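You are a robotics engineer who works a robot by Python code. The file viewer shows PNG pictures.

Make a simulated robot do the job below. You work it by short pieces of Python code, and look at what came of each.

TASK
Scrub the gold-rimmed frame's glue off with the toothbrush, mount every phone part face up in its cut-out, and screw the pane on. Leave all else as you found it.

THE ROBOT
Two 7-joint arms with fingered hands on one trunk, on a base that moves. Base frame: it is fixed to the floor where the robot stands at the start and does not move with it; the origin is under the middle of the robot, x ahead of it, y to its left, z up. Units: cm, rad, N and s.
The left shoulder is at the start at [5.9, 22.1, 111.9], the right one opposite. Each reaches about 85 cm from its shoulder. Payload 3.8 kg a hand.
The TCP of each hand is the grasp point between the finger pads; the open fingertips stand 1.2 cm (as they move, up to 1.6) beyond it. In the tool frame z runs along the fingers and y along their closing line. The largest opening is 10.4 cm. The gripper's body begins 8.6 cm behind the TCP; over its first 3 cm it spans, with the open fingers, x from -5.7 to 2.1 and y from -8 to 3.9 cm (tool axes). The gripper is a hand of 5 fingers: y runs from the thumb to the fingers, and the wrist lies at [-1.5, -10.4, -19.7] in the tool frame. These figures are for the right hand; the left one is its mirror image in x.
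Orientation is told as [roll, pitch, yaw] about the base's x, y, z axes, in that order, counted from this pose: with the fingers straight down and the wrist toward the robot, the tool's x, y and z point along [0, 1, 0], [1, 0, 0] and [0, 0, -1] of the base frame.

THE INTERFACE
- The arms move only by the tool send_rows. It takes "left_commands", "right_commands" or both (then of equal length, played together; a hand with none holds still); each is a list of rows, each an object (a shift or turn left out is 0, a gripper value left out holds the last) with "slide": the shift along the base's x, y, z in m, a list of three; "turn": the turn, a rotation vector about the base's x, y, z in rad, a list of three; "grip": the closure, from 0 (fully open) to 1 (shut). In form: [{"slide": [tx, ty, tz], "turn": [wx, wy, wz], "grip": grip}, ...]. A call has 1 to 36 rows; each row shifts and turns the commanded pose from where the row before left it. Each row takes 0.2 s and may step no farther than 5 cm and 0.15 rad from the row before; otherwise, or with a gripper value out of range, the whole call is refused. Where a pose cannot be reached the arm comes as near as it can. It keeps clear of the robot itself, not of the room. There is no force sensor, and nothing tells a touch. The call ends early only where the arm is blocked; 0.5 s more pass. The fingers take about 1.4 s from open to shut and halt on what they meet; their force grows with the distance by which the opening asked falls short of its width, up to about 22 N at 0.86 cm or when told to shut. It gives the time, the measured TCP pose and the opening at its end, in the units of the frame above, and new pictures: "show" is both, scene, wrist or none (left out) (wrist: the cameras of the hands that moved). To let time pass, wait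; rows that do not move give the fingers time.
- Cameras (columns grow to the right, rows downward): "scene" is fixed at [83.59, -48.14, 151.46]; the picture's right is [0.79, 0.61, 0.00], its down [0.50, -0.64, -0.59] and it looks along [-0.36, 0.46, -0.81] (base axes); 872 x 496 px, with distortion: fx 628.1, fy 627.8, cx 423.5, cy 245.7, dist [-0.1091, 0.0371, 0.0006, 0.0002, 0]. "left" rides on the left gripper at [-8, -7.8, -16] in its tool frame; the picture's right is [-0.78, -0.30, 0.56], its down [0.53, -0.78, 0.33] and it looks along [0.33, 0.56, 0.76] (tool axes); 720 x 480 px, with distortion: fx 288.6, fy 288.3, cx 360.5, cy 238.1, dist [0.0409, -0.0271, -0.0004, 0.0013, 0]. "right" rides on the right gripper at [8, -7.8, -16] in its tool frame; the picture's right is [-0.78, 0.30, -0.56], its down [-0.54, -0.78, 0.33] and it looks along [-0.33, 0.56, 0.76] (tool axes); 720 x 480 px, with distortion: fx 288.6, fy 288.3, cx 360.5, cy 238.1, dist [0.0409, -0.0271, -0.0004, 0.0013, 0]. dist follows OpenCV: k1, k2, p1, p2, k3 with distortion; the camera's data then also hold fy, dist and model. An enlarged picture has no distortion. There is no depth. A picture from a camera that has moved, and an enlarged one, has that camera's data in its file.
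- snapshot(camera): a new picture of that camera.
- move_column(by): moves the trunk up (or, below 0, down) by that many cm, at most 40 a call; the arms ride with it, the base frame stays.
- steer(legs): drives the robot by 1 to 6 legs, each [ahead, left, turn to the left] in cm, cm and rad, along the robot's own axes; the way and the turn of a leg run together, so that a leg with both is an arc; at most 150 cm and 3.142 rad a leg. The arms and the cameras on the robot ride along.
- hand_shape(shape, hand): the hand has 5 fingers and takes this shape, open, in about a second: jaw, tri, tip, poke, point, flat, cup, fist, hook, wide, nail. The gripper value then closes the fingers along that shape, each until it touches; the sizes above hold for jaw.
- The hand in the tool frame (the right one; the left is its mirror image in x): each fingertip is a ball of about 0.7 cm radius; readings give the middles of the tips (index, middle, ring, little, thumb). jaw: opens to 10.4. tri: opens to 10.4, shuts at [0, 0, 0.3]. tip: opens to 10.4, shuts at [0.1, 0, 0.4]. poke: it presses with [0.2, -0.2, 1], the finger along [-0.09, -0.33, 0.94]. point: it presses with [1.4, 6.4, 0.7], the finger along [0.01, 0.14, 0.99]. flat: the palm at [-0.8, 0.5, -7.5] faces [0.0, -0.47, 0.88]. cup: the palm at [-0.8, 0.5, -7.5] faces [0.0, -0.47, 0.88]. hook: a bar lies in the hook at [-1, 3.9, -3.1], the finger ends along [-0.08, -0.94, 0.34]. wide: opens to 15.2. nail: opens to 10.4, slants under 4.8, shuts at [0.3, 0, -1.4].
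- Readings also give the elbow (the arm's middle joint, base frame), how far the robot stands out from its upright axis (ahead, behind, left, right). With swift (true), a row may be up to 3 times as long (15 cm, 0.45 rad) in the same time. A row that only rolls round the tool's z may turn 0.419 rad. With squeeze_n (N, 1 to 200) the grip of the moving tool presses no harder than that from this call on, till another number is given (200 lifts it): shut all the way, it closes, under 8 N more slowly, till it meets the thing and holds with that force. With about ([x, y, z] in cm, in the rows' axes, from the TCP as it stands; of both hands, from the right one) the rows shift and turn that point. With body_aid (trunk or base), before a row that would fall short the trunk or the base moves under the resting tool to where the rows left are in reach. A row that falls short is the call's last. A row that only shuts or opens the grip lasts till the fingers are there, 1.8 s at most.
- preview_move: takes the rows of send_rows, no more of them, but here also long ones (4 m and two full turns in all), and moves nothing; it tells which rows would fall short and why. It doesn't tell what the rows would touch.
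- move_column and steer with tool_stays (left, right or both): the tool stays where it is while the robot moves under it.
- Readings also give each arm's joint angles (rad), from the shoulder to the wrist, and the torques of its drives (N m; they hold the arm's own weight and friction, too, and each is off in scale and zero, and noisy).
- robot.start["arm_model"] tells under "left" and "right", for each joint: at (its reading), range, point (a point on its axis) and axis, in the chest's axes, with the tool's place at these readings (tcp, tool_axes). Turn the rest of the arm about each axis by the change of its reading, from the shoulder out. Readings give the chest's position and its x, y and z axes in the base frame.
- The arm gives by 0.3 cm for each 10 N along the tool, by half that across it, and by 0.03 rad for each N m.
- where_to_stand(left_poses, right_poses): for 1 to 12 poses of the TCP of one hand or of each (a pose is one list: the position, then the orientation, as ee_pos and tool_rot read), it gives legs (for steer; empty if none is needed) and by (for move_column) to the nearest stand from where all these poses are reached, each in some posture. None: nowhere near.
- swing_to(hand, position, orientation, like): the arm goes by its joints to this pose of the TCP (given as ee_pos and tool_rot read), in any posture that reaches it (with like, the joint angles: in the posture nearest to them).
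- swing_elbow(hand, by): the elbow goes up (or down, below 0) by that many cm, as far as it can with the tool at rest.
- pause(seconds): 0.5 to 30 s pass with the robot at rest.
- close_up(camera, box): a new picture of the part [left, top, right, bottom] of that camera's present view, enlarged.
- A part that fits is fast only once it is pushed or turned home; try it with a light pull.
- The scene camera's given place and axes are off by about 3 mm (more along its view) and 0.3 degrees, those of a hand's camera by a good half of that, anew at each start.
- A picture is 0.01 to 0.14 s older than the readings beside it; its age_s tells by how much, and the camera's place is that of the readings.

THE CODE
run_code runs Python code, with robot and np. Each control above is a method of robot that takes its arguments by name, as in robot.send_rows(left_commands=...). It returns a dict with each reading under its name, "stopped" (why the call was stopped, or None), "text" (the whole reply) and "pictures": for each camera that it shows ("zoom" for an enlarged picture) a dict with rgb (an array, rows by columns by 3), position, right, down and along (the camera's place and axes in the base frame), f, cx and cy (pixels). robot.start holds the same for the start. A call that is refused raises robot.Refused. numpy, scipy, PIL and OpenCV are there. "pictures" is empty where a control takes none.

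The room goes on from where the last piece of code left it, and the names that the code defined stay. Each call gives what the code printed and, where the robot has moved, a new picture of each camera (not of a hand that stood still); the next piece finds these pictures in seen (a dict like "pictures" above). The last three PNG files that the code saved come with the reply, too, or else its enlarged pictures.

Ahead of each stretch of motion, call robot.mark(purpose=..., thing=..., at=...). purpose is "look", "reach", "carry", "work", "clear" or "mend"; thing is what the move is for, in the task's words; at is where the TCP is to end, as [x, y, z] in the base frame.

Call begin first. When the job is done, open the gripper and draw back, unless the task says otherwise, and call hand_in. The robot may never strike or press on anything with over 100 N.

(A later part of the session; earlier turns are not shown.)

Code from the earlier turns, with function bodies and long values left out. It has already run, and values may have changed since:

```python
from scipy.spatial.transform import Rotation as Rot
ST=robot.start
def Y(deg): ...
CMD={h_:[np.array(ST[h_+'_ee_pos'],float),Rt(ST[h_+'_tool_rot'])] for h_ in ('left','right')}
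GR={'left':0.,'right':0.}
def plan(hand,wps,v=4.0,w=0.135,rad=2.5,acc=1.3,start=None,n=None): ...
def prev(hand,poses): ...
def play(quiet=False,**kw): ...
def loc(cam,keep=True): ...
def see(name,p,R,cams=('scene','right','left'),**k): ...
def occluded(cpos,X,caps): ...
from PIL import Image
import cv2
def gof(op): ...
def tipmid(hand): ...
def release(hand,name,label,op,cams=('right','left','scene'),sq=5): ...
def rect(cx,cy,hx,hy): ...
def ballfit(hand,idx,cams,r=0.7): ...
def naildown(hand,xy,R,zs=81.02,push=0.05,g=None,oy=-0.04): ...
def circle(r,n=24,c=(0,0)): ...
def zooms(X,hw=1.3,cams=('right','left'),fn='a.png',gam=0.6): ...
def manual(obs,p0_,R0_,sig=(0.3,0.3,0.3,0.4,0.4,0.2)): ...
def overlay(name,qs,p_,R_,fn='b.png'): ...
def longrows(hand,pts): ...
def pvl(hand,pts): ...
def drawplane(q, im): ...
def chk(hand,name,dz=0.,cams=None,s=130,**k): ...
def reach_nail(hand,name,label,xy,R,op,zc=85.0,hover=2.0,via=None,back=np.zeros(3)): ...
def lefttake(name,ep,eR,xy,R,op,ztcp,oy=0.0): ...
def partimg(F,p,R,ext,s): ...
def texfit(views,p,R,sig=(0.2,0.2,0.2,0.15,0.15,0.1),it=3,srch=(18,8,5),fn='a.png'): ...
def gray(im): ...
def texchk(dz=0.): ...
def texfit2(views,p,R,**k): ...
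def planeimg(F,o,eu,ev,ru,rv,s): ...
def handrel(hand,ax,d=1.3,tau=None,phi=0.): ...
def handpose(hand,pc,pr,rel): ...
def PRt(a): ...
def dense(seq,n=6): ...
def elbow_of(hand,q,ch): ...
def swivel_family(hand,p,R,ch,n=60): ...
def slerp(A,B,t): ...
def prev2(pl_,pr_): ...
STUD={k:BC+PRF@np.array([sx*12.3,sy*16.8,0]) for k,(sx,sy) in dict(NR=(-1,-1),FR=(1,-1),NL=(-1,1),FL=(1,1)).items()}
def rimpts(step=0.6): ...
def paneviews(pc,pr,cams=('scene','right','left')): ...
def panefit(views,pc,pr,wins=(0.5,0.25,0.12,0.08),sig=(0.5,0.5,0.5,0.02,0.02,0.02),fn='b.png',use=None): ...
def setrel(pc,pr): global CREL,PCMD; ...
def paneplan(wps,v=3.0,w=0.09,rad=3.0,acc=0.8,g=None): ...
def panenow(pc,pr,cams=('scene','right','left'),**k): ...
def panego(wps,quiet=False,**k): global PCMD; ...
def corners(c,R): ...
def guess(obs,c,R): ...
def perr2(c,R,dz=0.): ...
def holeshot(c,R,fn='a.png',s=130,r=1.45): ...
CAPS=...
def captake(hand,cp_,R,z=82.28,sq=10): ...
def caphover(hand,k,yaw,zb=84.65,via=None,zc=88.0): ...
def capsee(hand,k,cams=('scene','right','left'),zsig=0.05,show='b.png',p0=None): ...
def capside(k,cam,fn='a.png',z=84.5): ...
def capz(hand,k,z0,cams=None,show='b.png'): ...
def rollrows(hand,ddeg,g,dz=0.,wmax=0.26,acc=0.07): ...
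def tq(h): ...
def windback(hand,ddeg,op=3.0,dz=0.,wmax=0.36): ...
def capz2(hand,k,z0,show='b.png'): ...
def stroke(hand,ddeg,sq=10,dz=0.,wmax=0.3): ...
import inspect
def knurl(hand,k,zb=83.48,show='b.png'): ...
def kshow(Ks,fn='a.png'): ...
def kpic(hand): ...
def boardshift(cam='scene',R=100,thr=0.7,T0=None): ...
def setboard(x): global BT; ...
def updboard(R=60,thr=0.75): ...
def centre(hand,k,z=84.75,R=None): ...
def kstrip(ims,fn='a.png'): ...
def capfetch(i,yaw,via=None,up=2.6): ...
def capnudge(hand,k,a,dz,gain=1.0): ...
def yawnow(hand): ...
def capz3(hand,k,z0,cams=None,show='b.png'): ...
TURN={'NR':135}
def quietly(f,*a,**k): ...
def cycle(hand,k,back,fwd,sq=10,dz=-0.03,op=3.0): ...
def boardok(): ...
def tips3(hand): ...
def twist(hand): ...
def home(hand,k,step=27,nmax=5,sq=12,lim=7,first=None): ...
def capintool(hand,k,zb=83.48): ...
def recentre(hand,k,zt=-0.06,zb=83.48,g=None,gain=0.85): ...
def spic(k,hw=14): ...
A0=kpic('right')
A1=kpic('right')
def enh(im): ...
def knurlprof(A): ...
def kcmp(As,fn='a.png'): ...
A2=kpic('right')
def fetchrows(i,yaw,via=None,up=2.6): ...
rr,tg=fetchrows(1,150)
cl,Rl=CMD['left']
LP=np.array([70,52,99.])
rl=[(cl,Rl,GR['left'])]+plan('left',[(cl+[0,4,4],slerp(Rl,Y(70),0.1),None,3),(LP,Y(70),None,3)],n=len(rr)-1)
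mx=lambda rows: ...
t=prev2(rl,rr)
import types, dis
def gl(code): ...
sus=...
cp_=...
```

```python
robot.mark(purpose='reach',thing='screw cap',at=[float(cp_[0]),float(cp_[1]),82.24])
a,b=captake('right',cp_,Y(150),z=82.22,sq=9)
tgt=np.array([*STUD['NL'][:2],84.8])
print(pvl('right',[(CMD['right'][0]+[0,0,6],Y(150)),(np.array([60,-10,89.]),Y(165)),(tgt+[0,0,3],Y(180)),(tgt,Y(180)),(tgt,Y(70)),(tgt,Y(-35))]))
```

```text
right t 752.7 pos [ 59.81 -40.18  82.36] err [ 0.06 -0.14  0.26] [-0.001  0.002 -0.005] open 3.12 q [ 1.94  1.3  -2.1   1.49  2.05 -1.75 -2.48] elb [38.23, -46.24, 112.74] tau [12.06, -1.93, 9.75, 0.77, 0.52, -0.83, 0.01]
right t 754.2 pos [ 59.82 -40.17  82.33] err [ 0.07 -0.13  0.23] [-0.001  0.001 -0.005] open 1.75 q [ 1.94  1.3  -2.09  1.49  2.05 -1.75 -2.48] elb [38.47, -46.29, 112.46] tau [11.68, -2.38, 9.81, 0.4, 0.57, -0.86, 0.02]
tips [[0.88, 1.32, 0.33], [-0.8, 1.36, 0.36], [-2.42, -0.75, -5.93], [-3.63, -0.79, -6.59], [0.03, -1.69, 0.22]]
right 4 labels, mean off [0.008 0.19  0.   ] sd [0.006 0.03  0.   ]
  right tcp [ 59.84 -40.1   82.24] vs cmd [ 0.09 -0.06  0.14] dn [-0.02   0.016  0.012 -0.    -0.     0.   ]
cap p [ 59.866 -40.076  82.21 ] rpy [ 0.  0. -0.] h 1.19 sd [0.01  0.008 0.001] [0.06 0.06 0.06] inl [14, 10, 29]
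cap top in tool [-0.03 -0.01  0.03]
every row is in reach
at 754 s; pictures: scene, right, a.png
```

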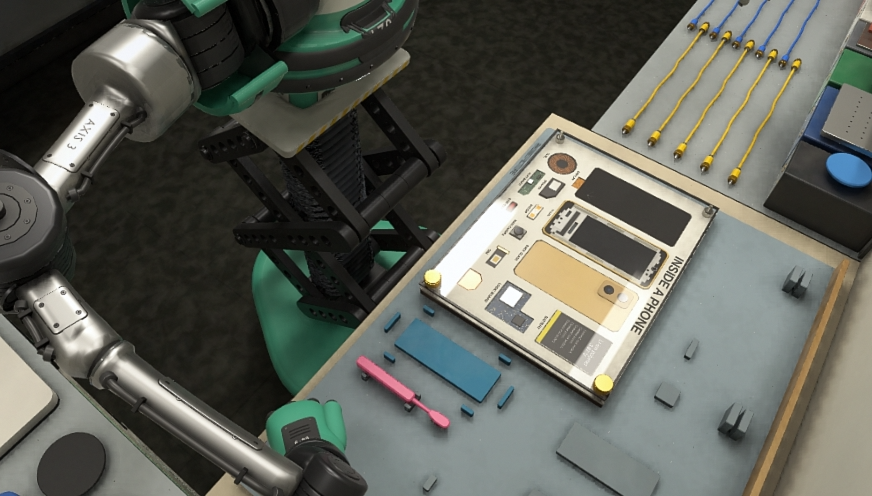

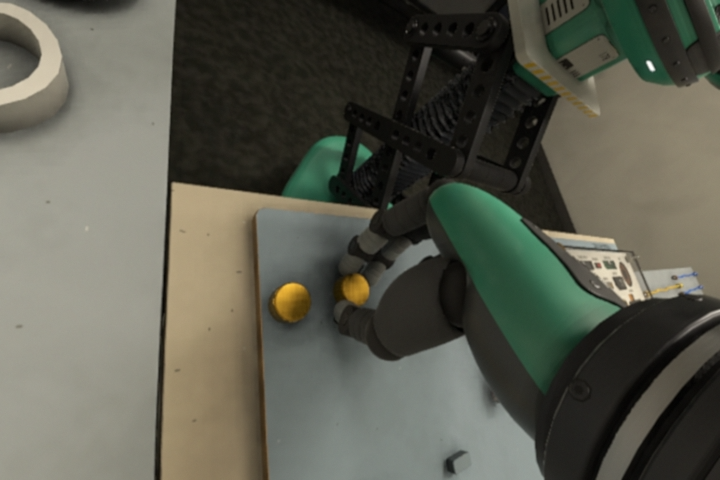

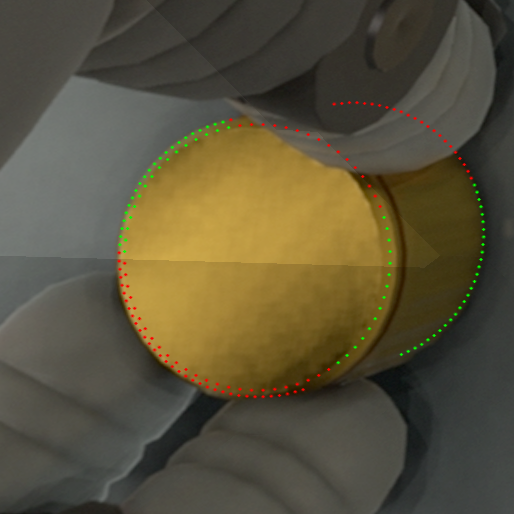

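```python
if caphover('right','NL',180,zb=84.6,via=[(np.array([60,-10,89.]),None,None,4)] and [(np.array([60,-10,89.]),Y(165),None,4)]):
    a,b=capsee('right','NL',cams=('scene','right'))
    Image.fromarray(np.hstack([capside('NL','scene'),capside('NL','right')])).save('a.png')
```

```text
every row is in reach
right t 759.1 pos [55.96 20.7  85.84] err [ 0.12 -0.09  0.16] [-0.003  0.002 -0.002] open 1.36 q [ 1.63 -0.26 -1.64  1.04  2.12 -1.66 -1.83] elb [54.95, -8.42, 109.04] tau [16.01, -1.46, 9.38, 1.25, 0.79, -0.19, 0.05]
right 6 labels, mean off [-0.138  0.072  0.   ] sd [0.015 0.019 0.   ]
  right tcp [55.84 20.87 85.88] vs cmd [-0.    0.09  0.2 ] dn [ 0.015  0.015  0.038 -0.     0.     0.   ]
cap p [55.86  20.895 85.884] rpy [-0.14 -0.01  0.  ] h 1.19 sd [0.009 0.009 0.012] [0.16 0.17 0.06] inl [64, 1, 39, 29]
  cap - stud [-0.09   0.133] underside z 84.69  predicted [-0.094  0.146] 84.66
at 759 s; pictures: scene, right, b.png, a.png
```

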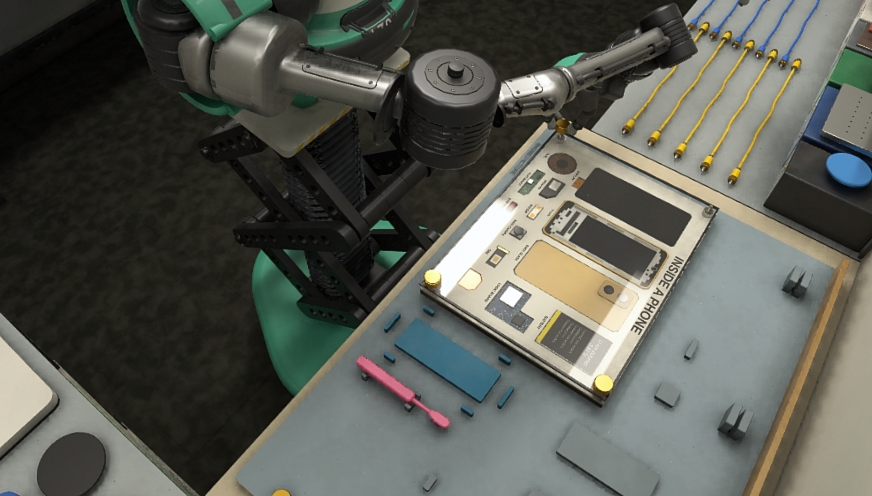

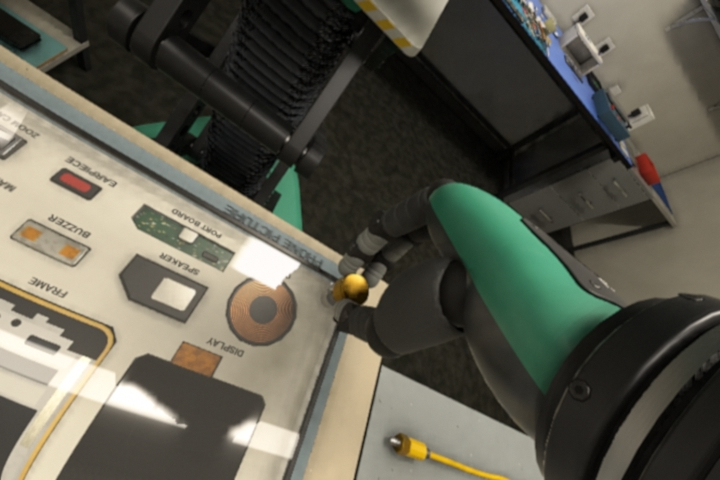

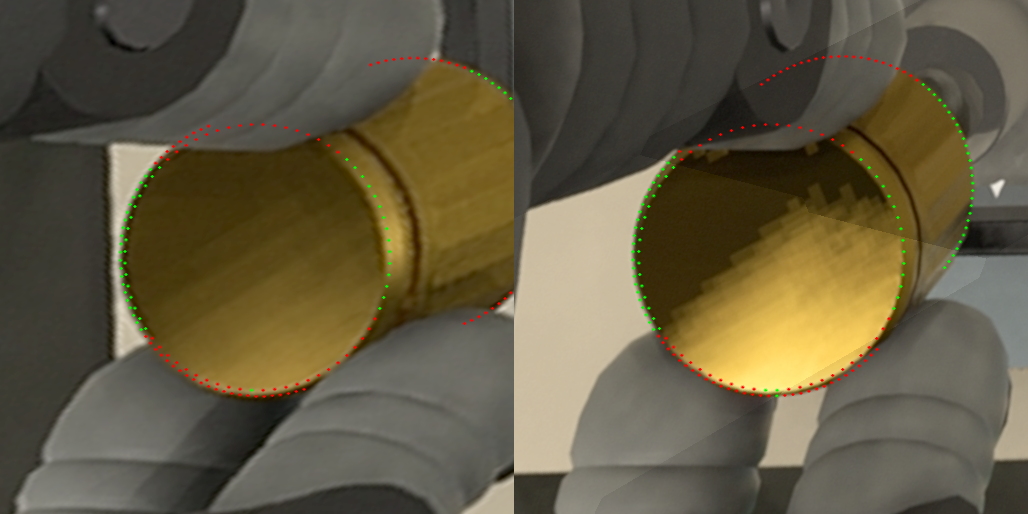

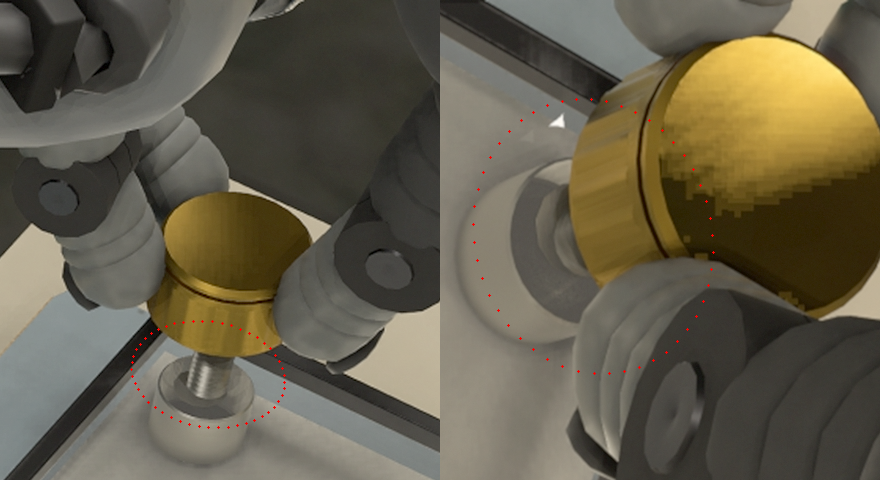

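```python
robot.mark(purpose='carry',thing='screw cap',at=[*map(float,STUD['NL'][:2]),85.0])
capnudge('right','NL',a,-0.25,gain=0.75)
a,b=capsee('right','NL',cams=('scene','right'))
if np.linalg.norm((a-STUD['NL'])[:2])<0.11:
    t0=tq('right'); capnudge('right','NL',a,83.76-(a[2]-1.19),gain=0.6)
    print('dtau',(tq('right')-t0).round(2),tips3('right').tolist())
    a,b=capsee('right','NL',cams=('scene','right'),zsig=0.2)
Image.fromarray(np.hstack([capside('NL','scene'),capside('NL','right')])).save('a.png')
```

```text
right t 759.9 pos [55.99 20.62 85.64] err [ 0.08 -0.07  0.21] [-0.003  0.002 -0.002] open 1.36 q [ 1.63 -0.26 -1.64  1.03  2.12 -1.66 -1.84] elb [55.16, -8.26, 108.55] tau [16.82, -1.83, 10.03, 1.24, 0.92, -0.4, -0.04]
right 6 labels, mean off [-0.06 -0.02  0.  ] sd [0.024 0.038 0.   ]
  right tcp [55.97 20.77 85.65] vs cmd [0.06 0.09 0.22] dn [ 0.004  0.046  0.092 -0.001  0.     0.   ]
cap p [55.952 20.84  85.561] rpy [-0.14 -0.02 -0.  ] h 1.19 sd [0.01  0.01  0.014] [0.16 0.17 0.06] inl [73, 29, 31]
  cap - stud [0.002 0.077] underside z 84.37  predicted [0.033 0.046] 84.44
right t 761.5 pos [55.94 20.51 84.9 ] err [ 0.03 -0.13  0.08] [-0.003  0.002 -0.002] open 1.32 q [ 1.61 -0.26 -1.64  1.04  2.1  -1.65 -1.84] elb [55.15, -8.23, 108.09] tau [14.72, -1.79, 9.28, 1.84, 1.07, -0.16, 0.08]
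dtau [-2.1   0.04 -0.75  0.6   0.15  0.24  0.12] [[0.85, 1.16, 0.43], [-0.86, 1.32, 0.46], [0.03, -1.63, 0.23]]
right 6 labels, mean off [-0.061 -0.094  0.   ] sd [0.003 0.003 0.   ]
  right tcp [55.9  20.71 85.01] vs cmd [-0.01  0.07  0.19] dn [ 0.137  0.054  0.002 -0.     0.001  0.   ]
cap p [55.957 20.769 85.002] rpy [-0.11 -0.02 -0.  ] h 1.19 sd [0.009 0.01  0.013] [0.16 0.17 0.06] inl [72, 25, 36]
  cap - stud [0.008 0.007] underside z 83.81  predicted [-0.039 -0.014] 83.79
at 761 s; pictures: scene, right, b.png, a.png
```

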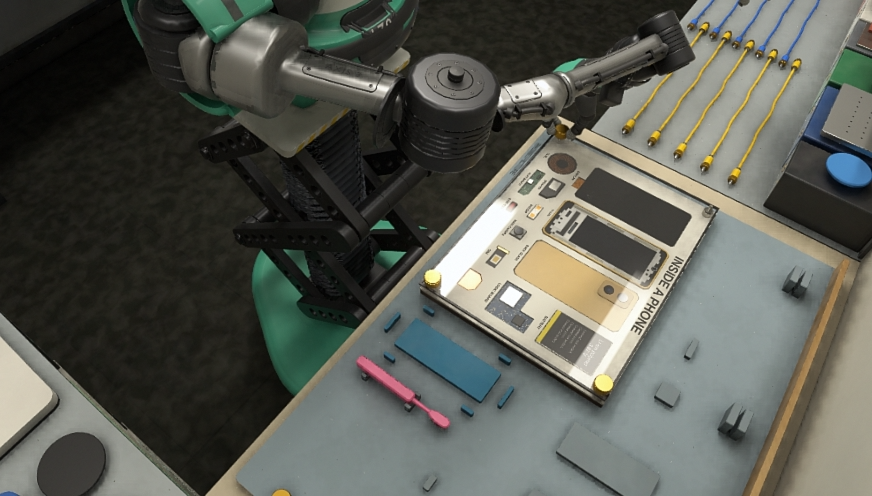

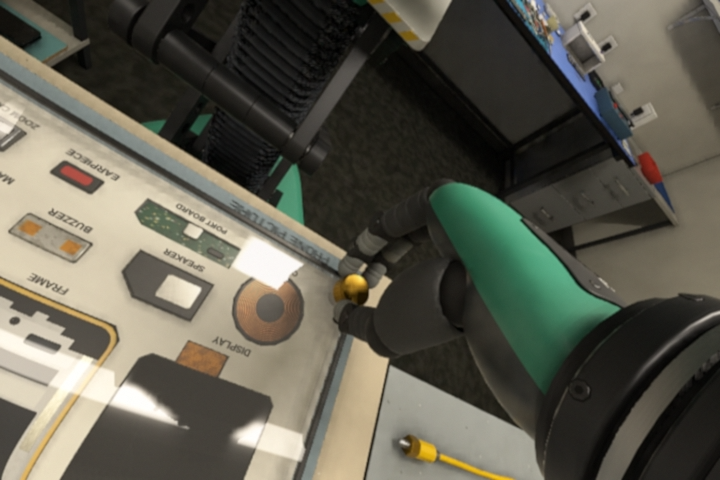

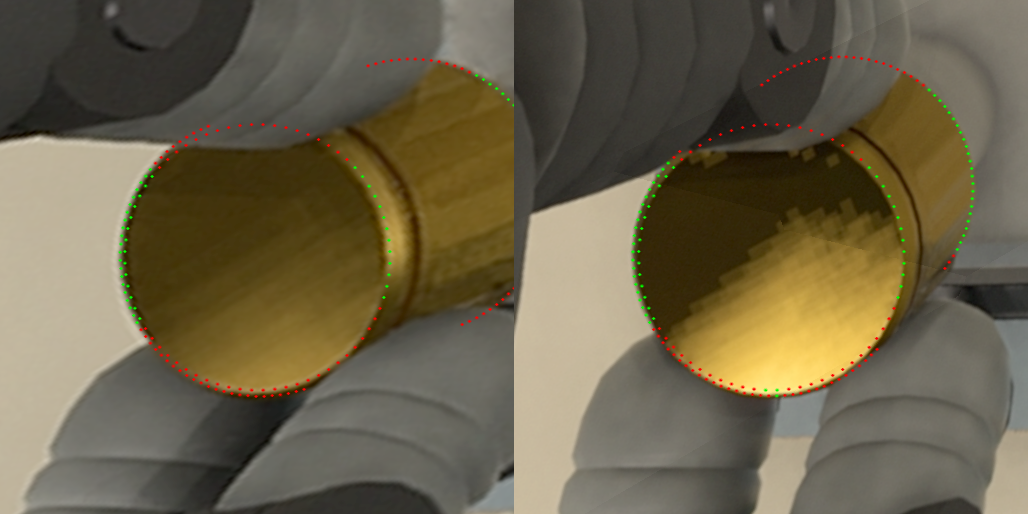

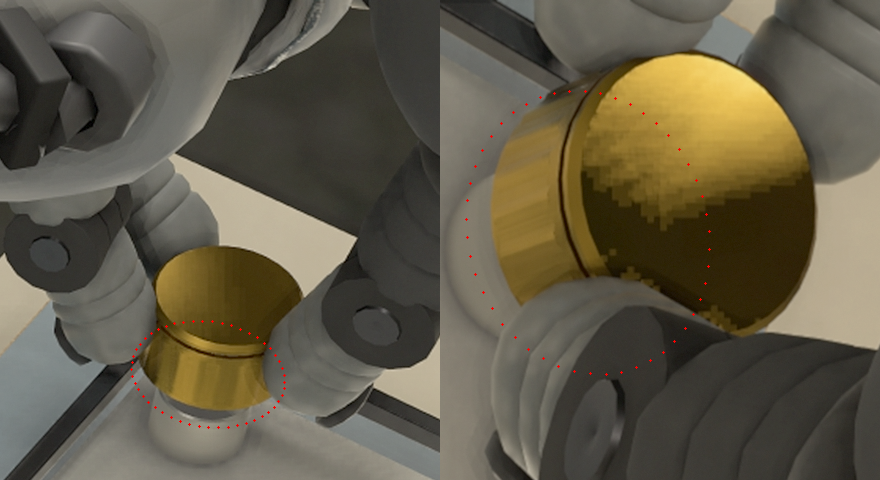

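```python
robot.mark(purpose='work',thing='screw cap of the pane (near left)',at=[*map(float,STUD['NL'][:2]),84.8])
rows=rollrows('right',-212,1.0,dz=-0.1,wmax=0.26); t=prev('right',rows); print(t)
if 'every row' in t:
    play(right=rows,squeeze_n=9); print(tips3('right').tolist()); TURN['NL']=212
    boardok(); z=capz3('right','NL',83.75,show='a.png'); ZL=[(212,z)]
    capintool('right','NL',zb=z)
    Image.fromarray(np.hstack([capside('NL','scene'),capside('NL','right')])).save('b.png')
```

```text
every row is in reach
right t 765.5 pos [55.98 20.81 84.77] err [0.07 0.17 0.05] [ 0.004 -0.005 -0.01 ] open 1.42 q [ 1.56 -0.31 -1.67  1.57  0.95 -2.02  2.38] elb [53.99, -6.96, 106.72] tau [12.79, -1.75, 9.05, 1.28, -0.03, -1.01, -0.09]
[[0.97, 1.31, 0.36], [-0.97, 1.25, 0.28], [0.06, -1.55, 0.24]]
  board moved 0.01 deg [-0.002 -0.005]
cap p [55.945 20.755 84.934] rpy [-0.  0. -0.] h 1.19 sd [0.004 0.004 0.039] [0.11 0.11 0.06] inl [5]
  underside z 83.744 ('scene',)
right 5 labels, mean off [-0.035  0.034  0.   ] sd [0.017 0.005 0.   ]
  right tcp [55.93 20.8  84.91] vs cmd [0.02 0.16 0.18] dn [ 0.034 -0.011 -0.067  0.     0.     0.001]
cap top in tool [-0.03  0.03 -0.03] tips z [84.56, 84.62, 84.66]
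at 765 s; pictures: scene, right, a.png, b.png
```

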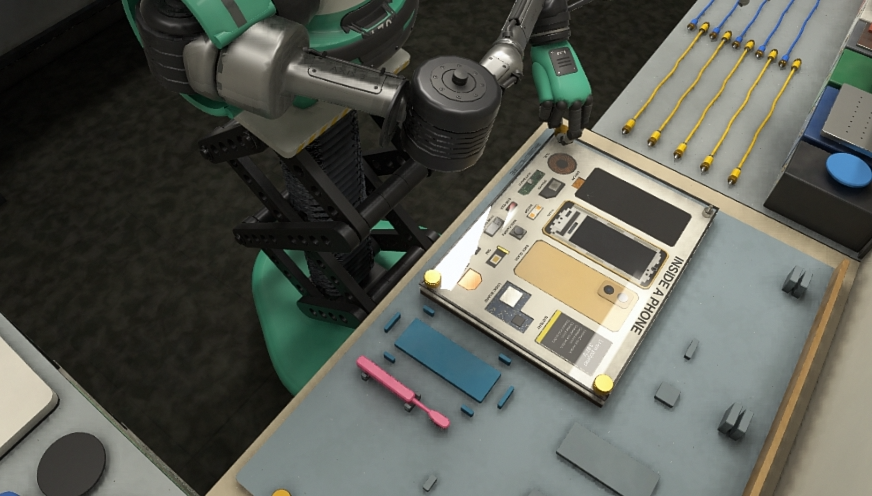

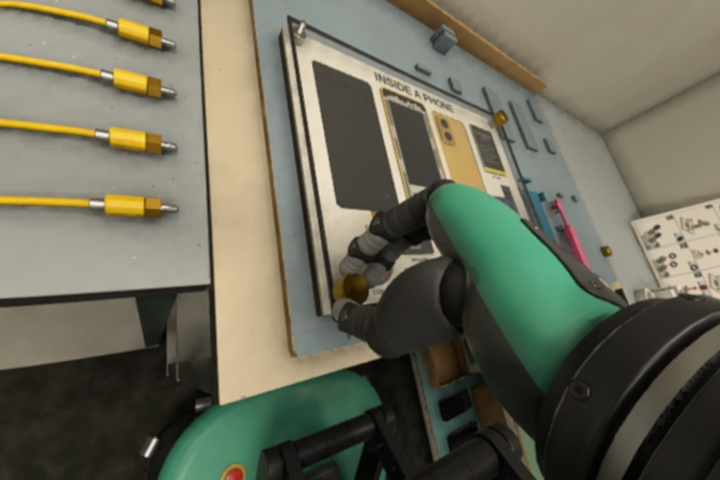

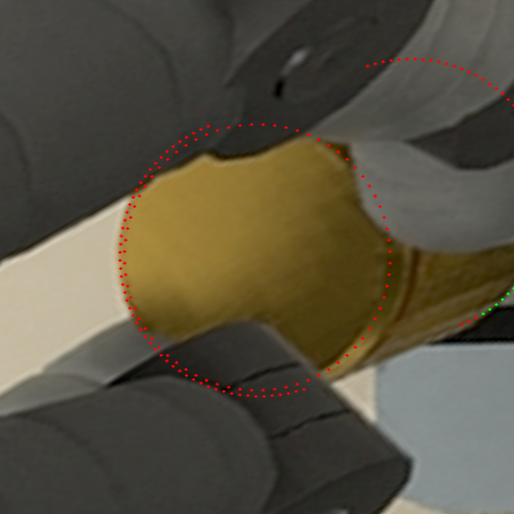

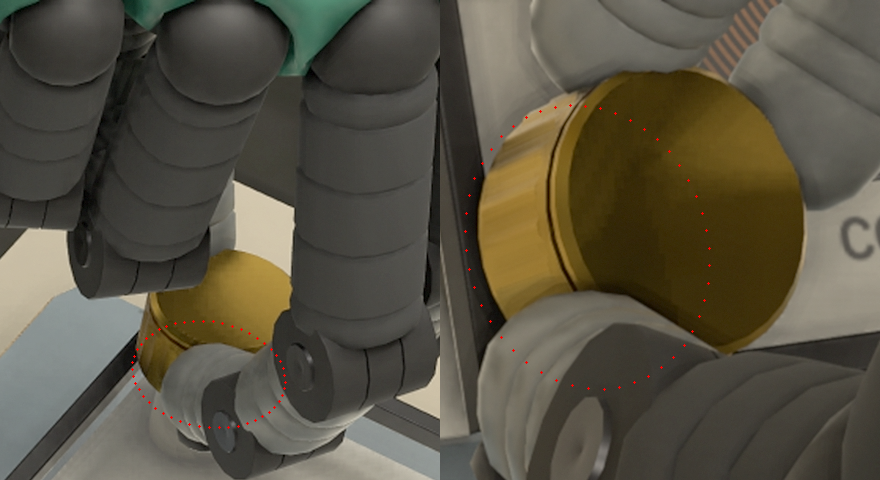

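```python
def wback(hand,back,op=3.0):
    g=gof(op); cs,Rs=CMD[hand]
    rb=[(cs,Rs,g)]+rollrows(hand,back,g,wmax=0.36,acc=0.09); t=prev(hand,rb)
    if 'every row' not in t: print('back',t); raise RuntimeError('reach')
    play(**{hand:rb})
ZL=[]
wback('right',215); z=capz3('right','NL',83.75,show='a.png'); ZL.append((TURN['NL'],z)); capintool('right','NL',zb=z)
for i in range(2):
    if not stroke('right',-215,sq=9,dz=-0.05): break
    TURN['NL']+=215; wback('right',215); boardok()
    z=capz3('right','NL',z-0.06,show='a.png'); ZL.append((TURN['NL'],z)); capintool('right','NL',zb=z)
print([(t,round(z,3),round(z+t/3600,3)) for t,z in ZL])
```

```text
right t 769.8 pos [56.04 20.44 84.86] err [ 0.13 -0.2   0.14] [-0.005  0.001  0.001] open 3.0 q [ 1.57 -0.27 -1.57  1.02  2.01 -1.73 -1.87] elb [55.11, -8.15, 106.72] tau [15.25, -2.04, 8.93, 1.49, 0.73, -0.19, 0.08]
cap p [55.948 20.756 84.945] rpy [-0.03 -0.02 -0.  ] h 1.19 sd [0.003 0.004 0.006] [0.11 0.11 0.06] inl [135]
  underside z 83.755 ('scene',)
right 6 labels, mean off [-0.034  0.059  0.   ] sd [0.003 0.004 0.   ]
  right tcp [56.   20.58 84.89] vs cmd [ 0.09 -0.06  0.17] dn [ 0.038  0.023  0.003  0.     0.    -0.   ]
cap top in tool [-0.18  0.04 -0.05] tips z [84.47, 84.45, 84.58]
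right t 773.9 pos [55.98 20.79 84.92] err [0.07 0.15 0.25] [ 0.007 -0.004 -0.   ] open 1.34 q [ 1.56 -0.31 -1.68  1.58  0.95 -2.01  2.37] elb [53.92, -7.39, 106.8] tau [11.65, -1.3, 9.02, 1.98, 0.62, -2.17, -0.33]
  tips [[0.88, 1.18, 0.41], [-0.8, 1.37, 0.34], [0.08, -1.6, 0.33]]
right t 778.4 pos [55.96 20.56 84.94] err [ 0.05 -0.08  0.27] [-0.006  0.003 -0.001] open 2.88 q [ 1.56 -0.28 -1.57  1.01  2.01 -1.73 -1.87] elb [54.64, -7.75, 106.87] tau [16.42, -2.11, 8.89, 1.66, 0.76, -0.38, 0.07]
  board moved 0.07 deg [-0.009 -0.034]
cap p [55.92  20.708 84.886] rpy [-0.03 -0.01  0.  ] h 1.19 sd [0.003 0.004 0.006] [0.11 0.11 0.06] inl [147]
  underside z 83.696 ('scene',)
right 6 labels, mean off [ 0.075 -0.011  0.   ] sd [0.01  0.015 0.   ]
  right tcp [55.98 20.66 84.87] vs cmd [0.07 0.02 0.2 ] dn [ 0.009  0.022  0.082  0.     0.    -0.   ]
cap top in tool [-0.05  0.06 -0.02] tips z [84.42, 84.47, 84.53]
right t 782.7 pos [55.95 20.66 84.75] err [0.04 0.02 0.13] [-0.001 -0.007 -0.009] open 1.47 q [ 1.55 -0.31 -1.68  1.57  0.95 -2.02  2.37] elb [53.82, -6.71, 106.28] tau [13.49, -1.2, 10.35, 1.21, -0.16, -2.4, -0.05]
  tips [[0.93, 1.24, 0.38], [-0.84, 1.27, 0.27], [0.17, -1.66, 0.28]]
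right t 787.0 pos [56.   20.62 84.78] err [ 0.09 -0.02  0.16] [-0.006  0.004  0.002] open 2.93 q [ 1.55 -0.28 -1.56  1.    1.99 -1.74 -1.87] elb [54.37, -8.06, 106.38] tau [16.35, -1.96, 8.97, 1.64, 0.76, -0.46, -0.01]
  board moved 0.00 deg [ 0.001 -0.004]
cap p [55.921 20.704 84.826] rpy [-0.03 -0.02 -0.  ] h 1.19 sd [0.003 0.004 0.006] [0.11 0.11 0.06] inl [140]
  underside z 83.636 ('scene',)
right 6 labels, mean off [-0.007  0.06   0.   ] sd [0.015 0.026 0.   ]
  right tcp [55.96 20.71 84.82] vs cmd [0.05 0.07 0.2 ] dn [-0.011 -0.001  0.041  0.     0.    -0.   ]
cap top in tool [ 0.    0.04 -0.  ] tips z [84.45, 84.55, 84.51]
[(212, np.float64(83.755), np.float64(83.814)), (427, np.float64(83.696), np.float64(83.815)), (642, np.float64(83.636), np.float64(83.815))]
at 787 s; pictures: scene, right, a.png
```

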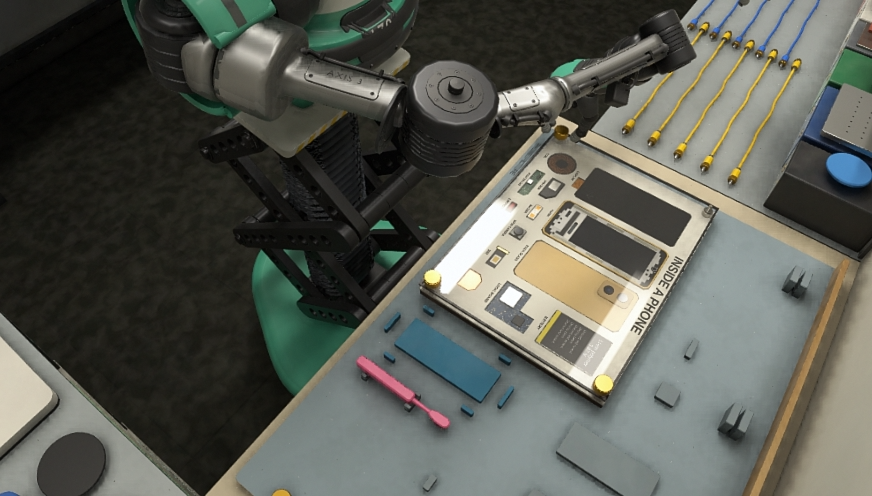

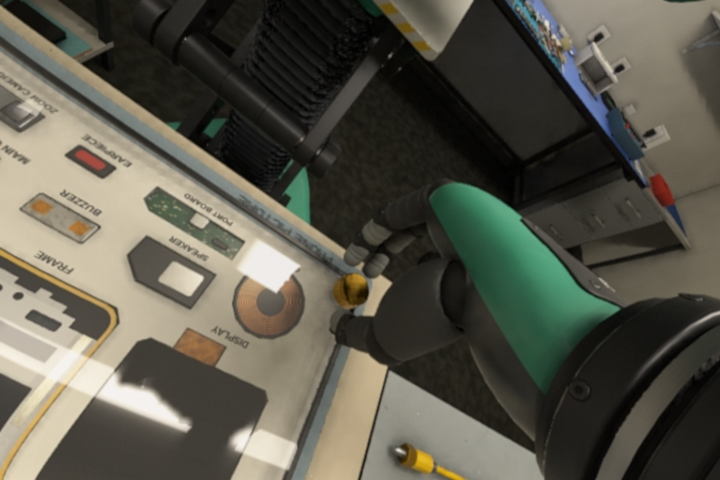

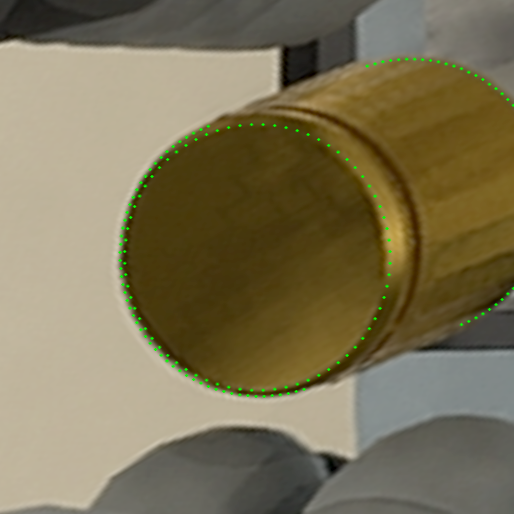

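```python
for back in (215,170):
    if not stroke('right',-215,sq=9,dz=-0.05): break
    TURN['NL']+=215; wback('right',back); boardok()
    z=capz3('right','NL',z-0.06,show='a.png'); ZL.append((TURN['NL'],z)); capintool('right','NL',zb=z)
print([(t,round(z,3),round(z+t/3600,3)) for t,z in ZL],yawnow('right'))
Image.fromarray(np.hstack([capside('NL','scene'),capside('NL','right')])).save('b.png')
```

```text
right t 791.5 pos [55.94 20.64 84.71] err [ 0.03 -0.    0.14] [ 0.002 -0.01  -0.   ] open 1.53 q [ 1.56 -0.31 -1.68  1.58  0.95 -2.01  2.37] elb [54.13, -7.17, 106.6] tau [13.54, -1.05, 10.5, 0.75, -0.54, -1.99, 0.04]
  tips [[0.93, 1.29, 0.27], [-0.91, 1.31, 0.44], [0.0, -1.61, 0.31]]
right t 795.7 pos [55.93 20.53 84.94] err [ 0.02 -0.11  0.37] [-0.008  0.008  0.001] open 3.06 q [ 1.56 -0.28 -1.57  1.01  2.01 -1.74 -1.87] elb [54.35, -8.05, 106.75] tau [16.57, -1.95, 9.04, 1.62, 0.77, -0.32, 0.08]
  board moved -0.00 deg [ 0.002 -0.002]
cap p [55.924 20.702 84.764] rpy [-0.02 -0.01 -0.  ] h 1.19 sd [0.003 0.004 0.006] [0.11 0.11 0.06] inl [152]
  underside z 83.574 ('scene',)
right 6 labels, mean off [-0.021 -0.011  0.   ] sd [0.011 0.018 0.   ]
  right tcp [55.97 20.57 84.93] vs cmd [ 0.06 -0.07  0.36] dn [-0.023  0.044  0.031 -0.    -0.    -0.   ]
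cap top in tool [-0.14  0.04  0.16] tips z [84.51, 84.59, 84.62]
right t 800.0 pos [56.17 20.59 84.83] err [ 0.26 -0.05  0.31] [ 0.002 -0.01  -0.003] open 1.42 q [ 1.56 -0.31 -1.68  1.58  0.95 -2.02  2.37] elb [54.06, -6.87, 106.52] tau [12.47, -0.96, 9.63, 1.33, 0.13, -2.36, -0.14]
  tips [[0.86, 0.97, 0.28], [-0.83, 1.31, 0.34], [-0.04, -1.68, 0.34]]
right t 803.8 pos [55.83 20.56 84.89] err [-0.08 -0.08  0.37] [0.006 0.004 0.006] open 3.0 q [ 1.49  0.04 -1.51  1.45  1.89 -1.26 -1.11] elb [56.2, -17.01, 104.64] tau [16.03, -2.03, 11.11, 2.03, 0.79, 0.38, 0.05]
  board moved 0.19 deg [-0.051 -0.056]
Traceback (most recent call last):
  File "code318", line 5, in capz3
    a,b=see('cap',np.array([*STUD[k][:2],z0+1.19]),np.eye(3),cams=cams,sig=(0.004,0.004,0.3,0.002,0.002,0.001),wins=(0.12,0.08,0.05),show=show)
        ~~~^^^^^^^^^^^^^^^^^^^^^^^^^^^^^^^^^^^^^^^^^^^^^^^^^^^^^^^^^^^^^^^^^^^^^^^^^^^^^^^^^^^^^^^^^^^^^^^^^^^^^^^^^^^^^^^^^^^^^^^^^^^^^^^^^^^^
  File "code86", line 13, in see
    return fitpart(name,[VIEW(c_,p,ext) for c_ in cams],p,R,**k)
  File "code85", line 87, in fitpart
    sol=least_squares(res,x,x_scale=[.1,.1,.1,.02,.02,.02,.1]);x=sol.x
  File "code85", line 85, in res
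    r=np.concatenate(r);r=np.sign(r)*np.sqrt(np.log1p(r*r))*0.6
ValueError: need at least one array to concatenate
at 804 s; pictures: scene, right, a.png
```

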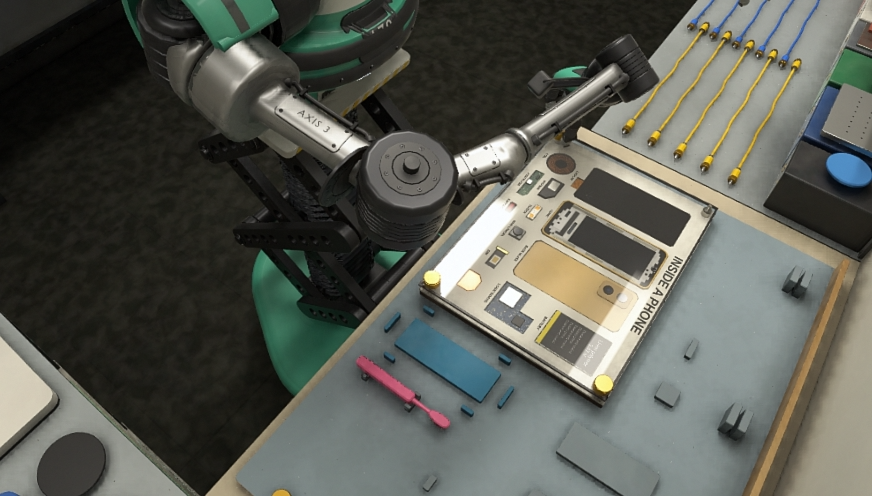

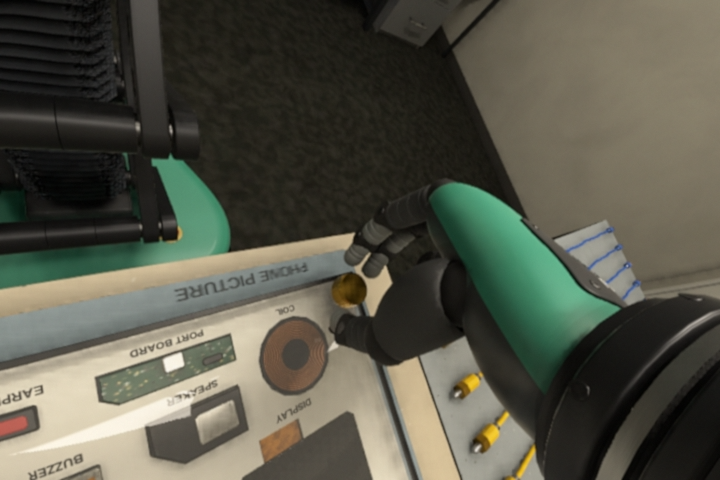

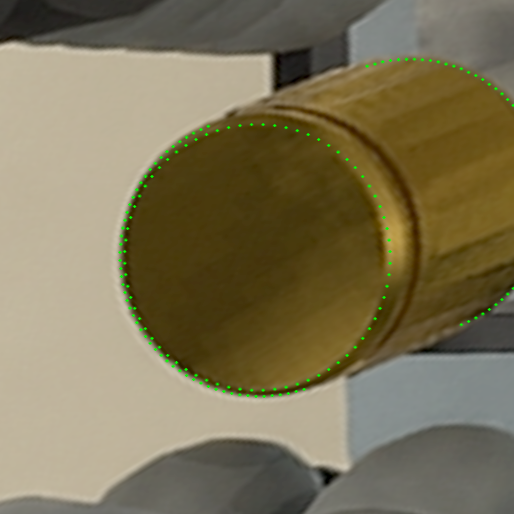

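```python
capintool('right','NL',zb=83.517)
rows=recentre('right','NL',zt=-0.02,zb=83.5,gain=0.7); rows.append((rows[-1][0],rows[-1][1],1.0))
play(right=rows,squeeze_n=8); print(tips3('right').tolist())
KA=[kpic('right')]
play(squeeze_n=8,right=rollrows('right',-70,1.0)); TURN['NL']+=70; print(tips3('right').tolist())
KA.append(kpic('right')); boardok(); kcmp(KA); kstrip(KA,'b.png')
```

```text
right 4 labels, mean off [ 0.062 -0.055  0.   ] sd [0.005 0.01  0.   ]
  right tcp [55.88 20.62 84.86] vs cmd [-0.03 -0.02  0.33] dn [ 0.019 -0.003  0.061 -0.     0.     0.   ]
cap top in tool [0.05 0.03 0.15] tips z [84.49, 84.44, 84.48]
right t 805.3 pos [55.83 20.56 84.86] err [-0.05 -0.05  0.52] [0.003 0.001 0.002] open 0.68 q [ 1.49  0.04 -1.51  1.45  1.89 -1.26 -1.11] elb [56.2, -17.01, 104.64] tau [14.31, -1.9, 7.68, 2.02, 0.52, -0.25, 0.09]
[[0.92, 1.23, 0.44], [-0.89, 1.23, 0.51], [0.05, -1.43, 0.43]]
right t 807.9 pos [55.9  20.58 84.85] err [ 0.02 -0.03  0.51] [0.01  0.001 0.005] open 0.38 q [ 1.62  0.22 -1.7   1.96  1.   -0.94  0.71] elb [56.63, -22.44, 108.28] tau [13.45, -0.89, 9.05, 1.03, -0.21, 0.36, -0.02]
[[0.9, 0.89, 0.44], [-0.9, 1.22, 0.44], [-0.08, -1.28, 0.42]]
  board moved -0.00 deg [-0.     0.004]
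apex [208, 211]
at 808 s; pictures: scene, right, a.png, b.png
```

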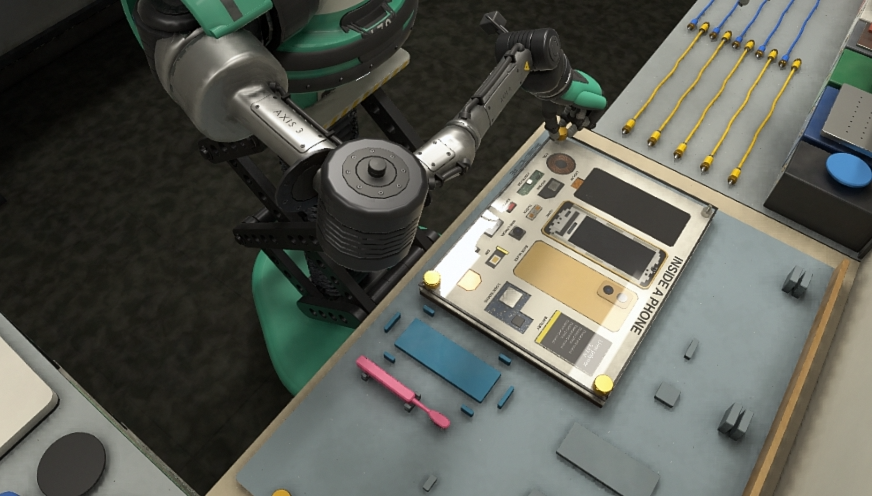

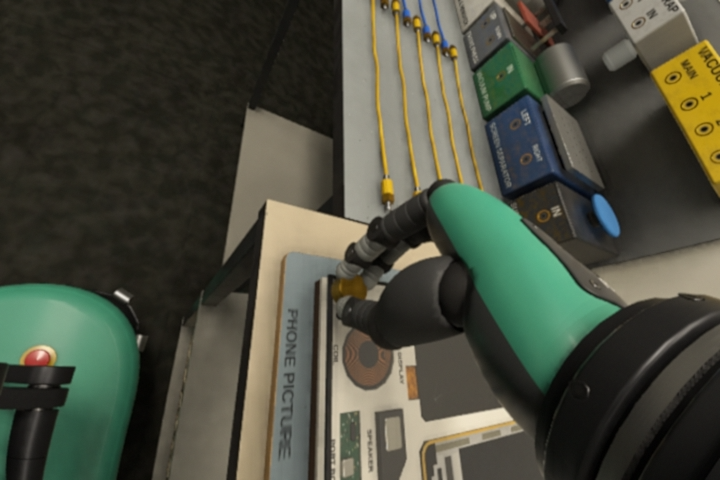

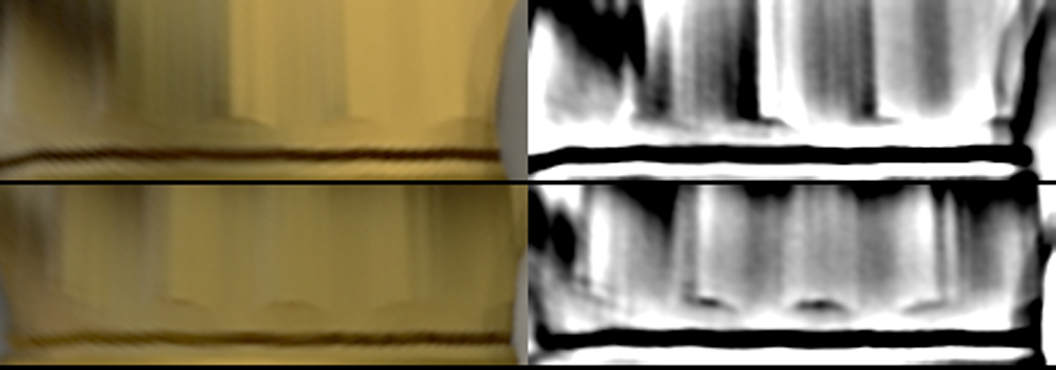

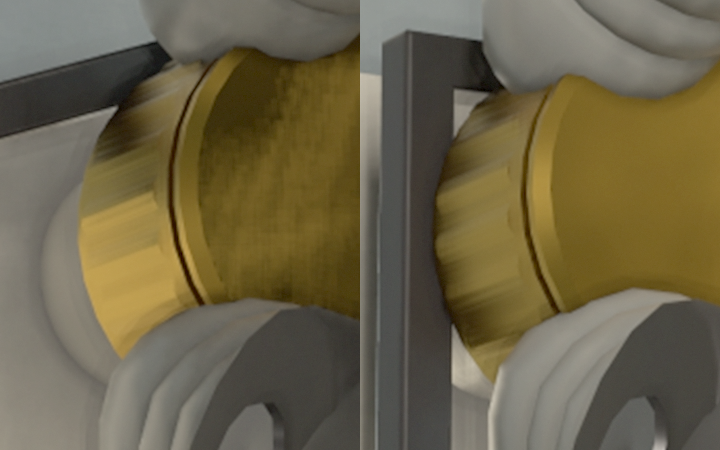

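```python
play(squeeze_n=8,right=rollrows('right',-12,1.0)); TURN['NL']+=12; print(tips3('right').tolist())
KA.append(kpic('right')); boardok(); kcmp(KA[-2:]); z=capz3('right','NL',83.49,show='b.png')
```

```text
right t 808.8 pos [55.94 20.56 84.85] err [ 0.06 -0.05  0.51] [0.01  0.003 0.005] open 0.35 q [ 1.59  0.2  -1.68  2.    0.85 -1.09  0.98] elb [56.64, -21.77, 107.06] tau [13.19, -1.24, 9.42, 1.4, -0.32, 0.28, -0.02]
[[0.9, 0.89, 0.44], [-0.9, 1.22, 0.44], [-0.08, -1.28, 0.42]]
  board moved 0.00 deg [ 0.001 -0.   ]
apex [211, 209]
Traceback (most recent call last):
  File "code318", line 5, in capz3
    a,b=see('cap',np.array([*STUD[k][:2],z0+1.19]),np.eye(3),cams=cams,sig=(0.004,0.004,0.3,0.002,0.002,0.001),wins=(0.12,0.08,0.05),show=show)
        ~~~^^^^^^^^^^^^^^^^^^^^^^^^^^^^^^^^^^^^^^^^^^^^^^^^^^^^^^^^^^^^^^^^^^^^^^^^^^^^^^^^^^^^^^^^^^^^^^^^^^^^^^^^^^^^^^^^^^^^^^^^^^^^^^^^^^^^
  File "code86", line 13, in see
    return fitpart(name,[VIEW(c_,p,ext) for c_ in cams],p,R,**k)
  File "code85", line 87, in fitpart
    sol=least_squares(res,x,x_scale=[.1,.1,.1,.02,.02,.02,.1]);x=sol.x
  File "code85", line 85, in res
    r=np.concatenate(r);r=np.sign(r)*np.sqrt(np.log1p(r*r))*0.6
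ValueError: need at least one array to concatenate
at 809 s; pictures: scene, right, a.png
```

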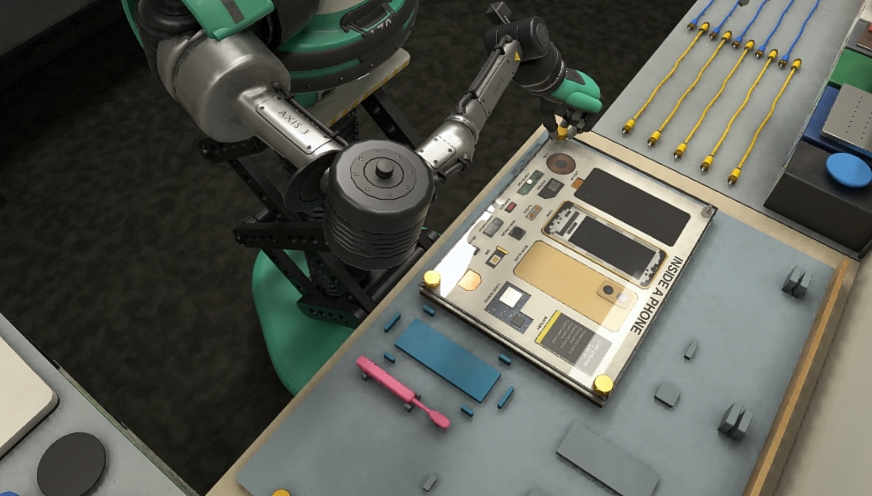

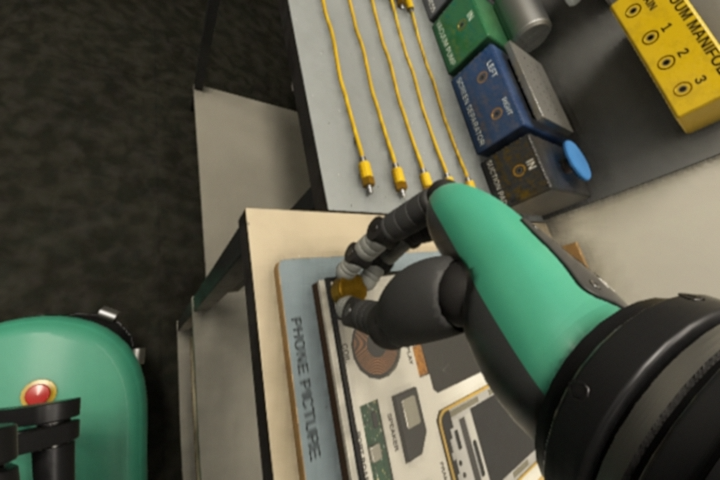

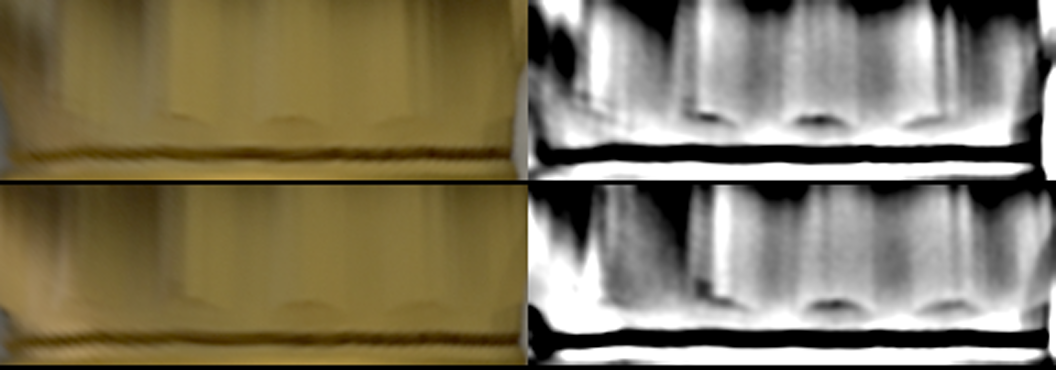

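```python
def klag(Aa,Ab):
    """degrees by which the knurl has lagged the hand between two hand pictures (mod 18)"""
    B=[]
    for A in (Aa,Ab):
        u,_=knurlprof(A); g_=cv2.GaussianBlur(u.astype(np.float32).mean(2),(0,0),1.0)
        d=g_-cv2.GaussianBlur(g_,(1,0),sigmaX=0.1,sigmaY=2.5) if False else g_-cv2.blur(g_,(1,9))
        B.append(d[49:61])
    T=B[0][:,55:185]; sc=cv2.matchTemplate(B[1][:,45:228],T,cv2.TM_CCOEFF_NORMED)[0]; i=int(sc.argmax())
    return (i-10)*18/53.,float(sc[i])
print(klag(A0,A1),klag(A1,A2),klag(KA[0],KA[1]),klag(KA[1],KA[2]))
def snug(hand,k,KA,n=6,step=12,sq=8,flip=False):
    for i in range(n):
        rows=rollrows(hand,-step,1.0); t=prev(hand,rows)
        if 'every row' not in t: print(t); break
        play(quiet=True,squeeze_n=sq,**{hand:rows}); TURN[k]+=step; KA.append(kpic(hand))
        lag,sc=klag(KA[-2],KA[-1]); print('  at',TURN[k],'yaw %.0f'%yawnow(hand),'lag %.1f (%.2f)'%(lag,sc),tips3(hand).tolist(),ST[hand+'_ee_pos'])
        if lag>0.45*step or sc<0.45: break
    kcmp(KA[-4:])
if abs(klag(A0,A1)[0]-10)<3 and abs(klag(KA[1],KA[2])[0])<4:
    snug('right','NL',KA); boardok()
```

```text
(10.18867924528302, 0.8880218863487244) (6.452830188679245, 0.9149473905563354) (8.150943396226415, 0.47692129015922546) (2.3773584905660377, 0.9408680200576782)
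  at 1166 yaw 44 lag 8.5 (0.83) [[0.92, 0.75, 0.48], [-0.74, 1.18, 0.48], [-0.22, -1.28, 0.4]] [55.9, 20.56, 84.86]
apex [208, 211, 209, 213]
  board moved -0.00 deg [ 0. -0.]
at 810 s; pictures: scene, right, a.png
```

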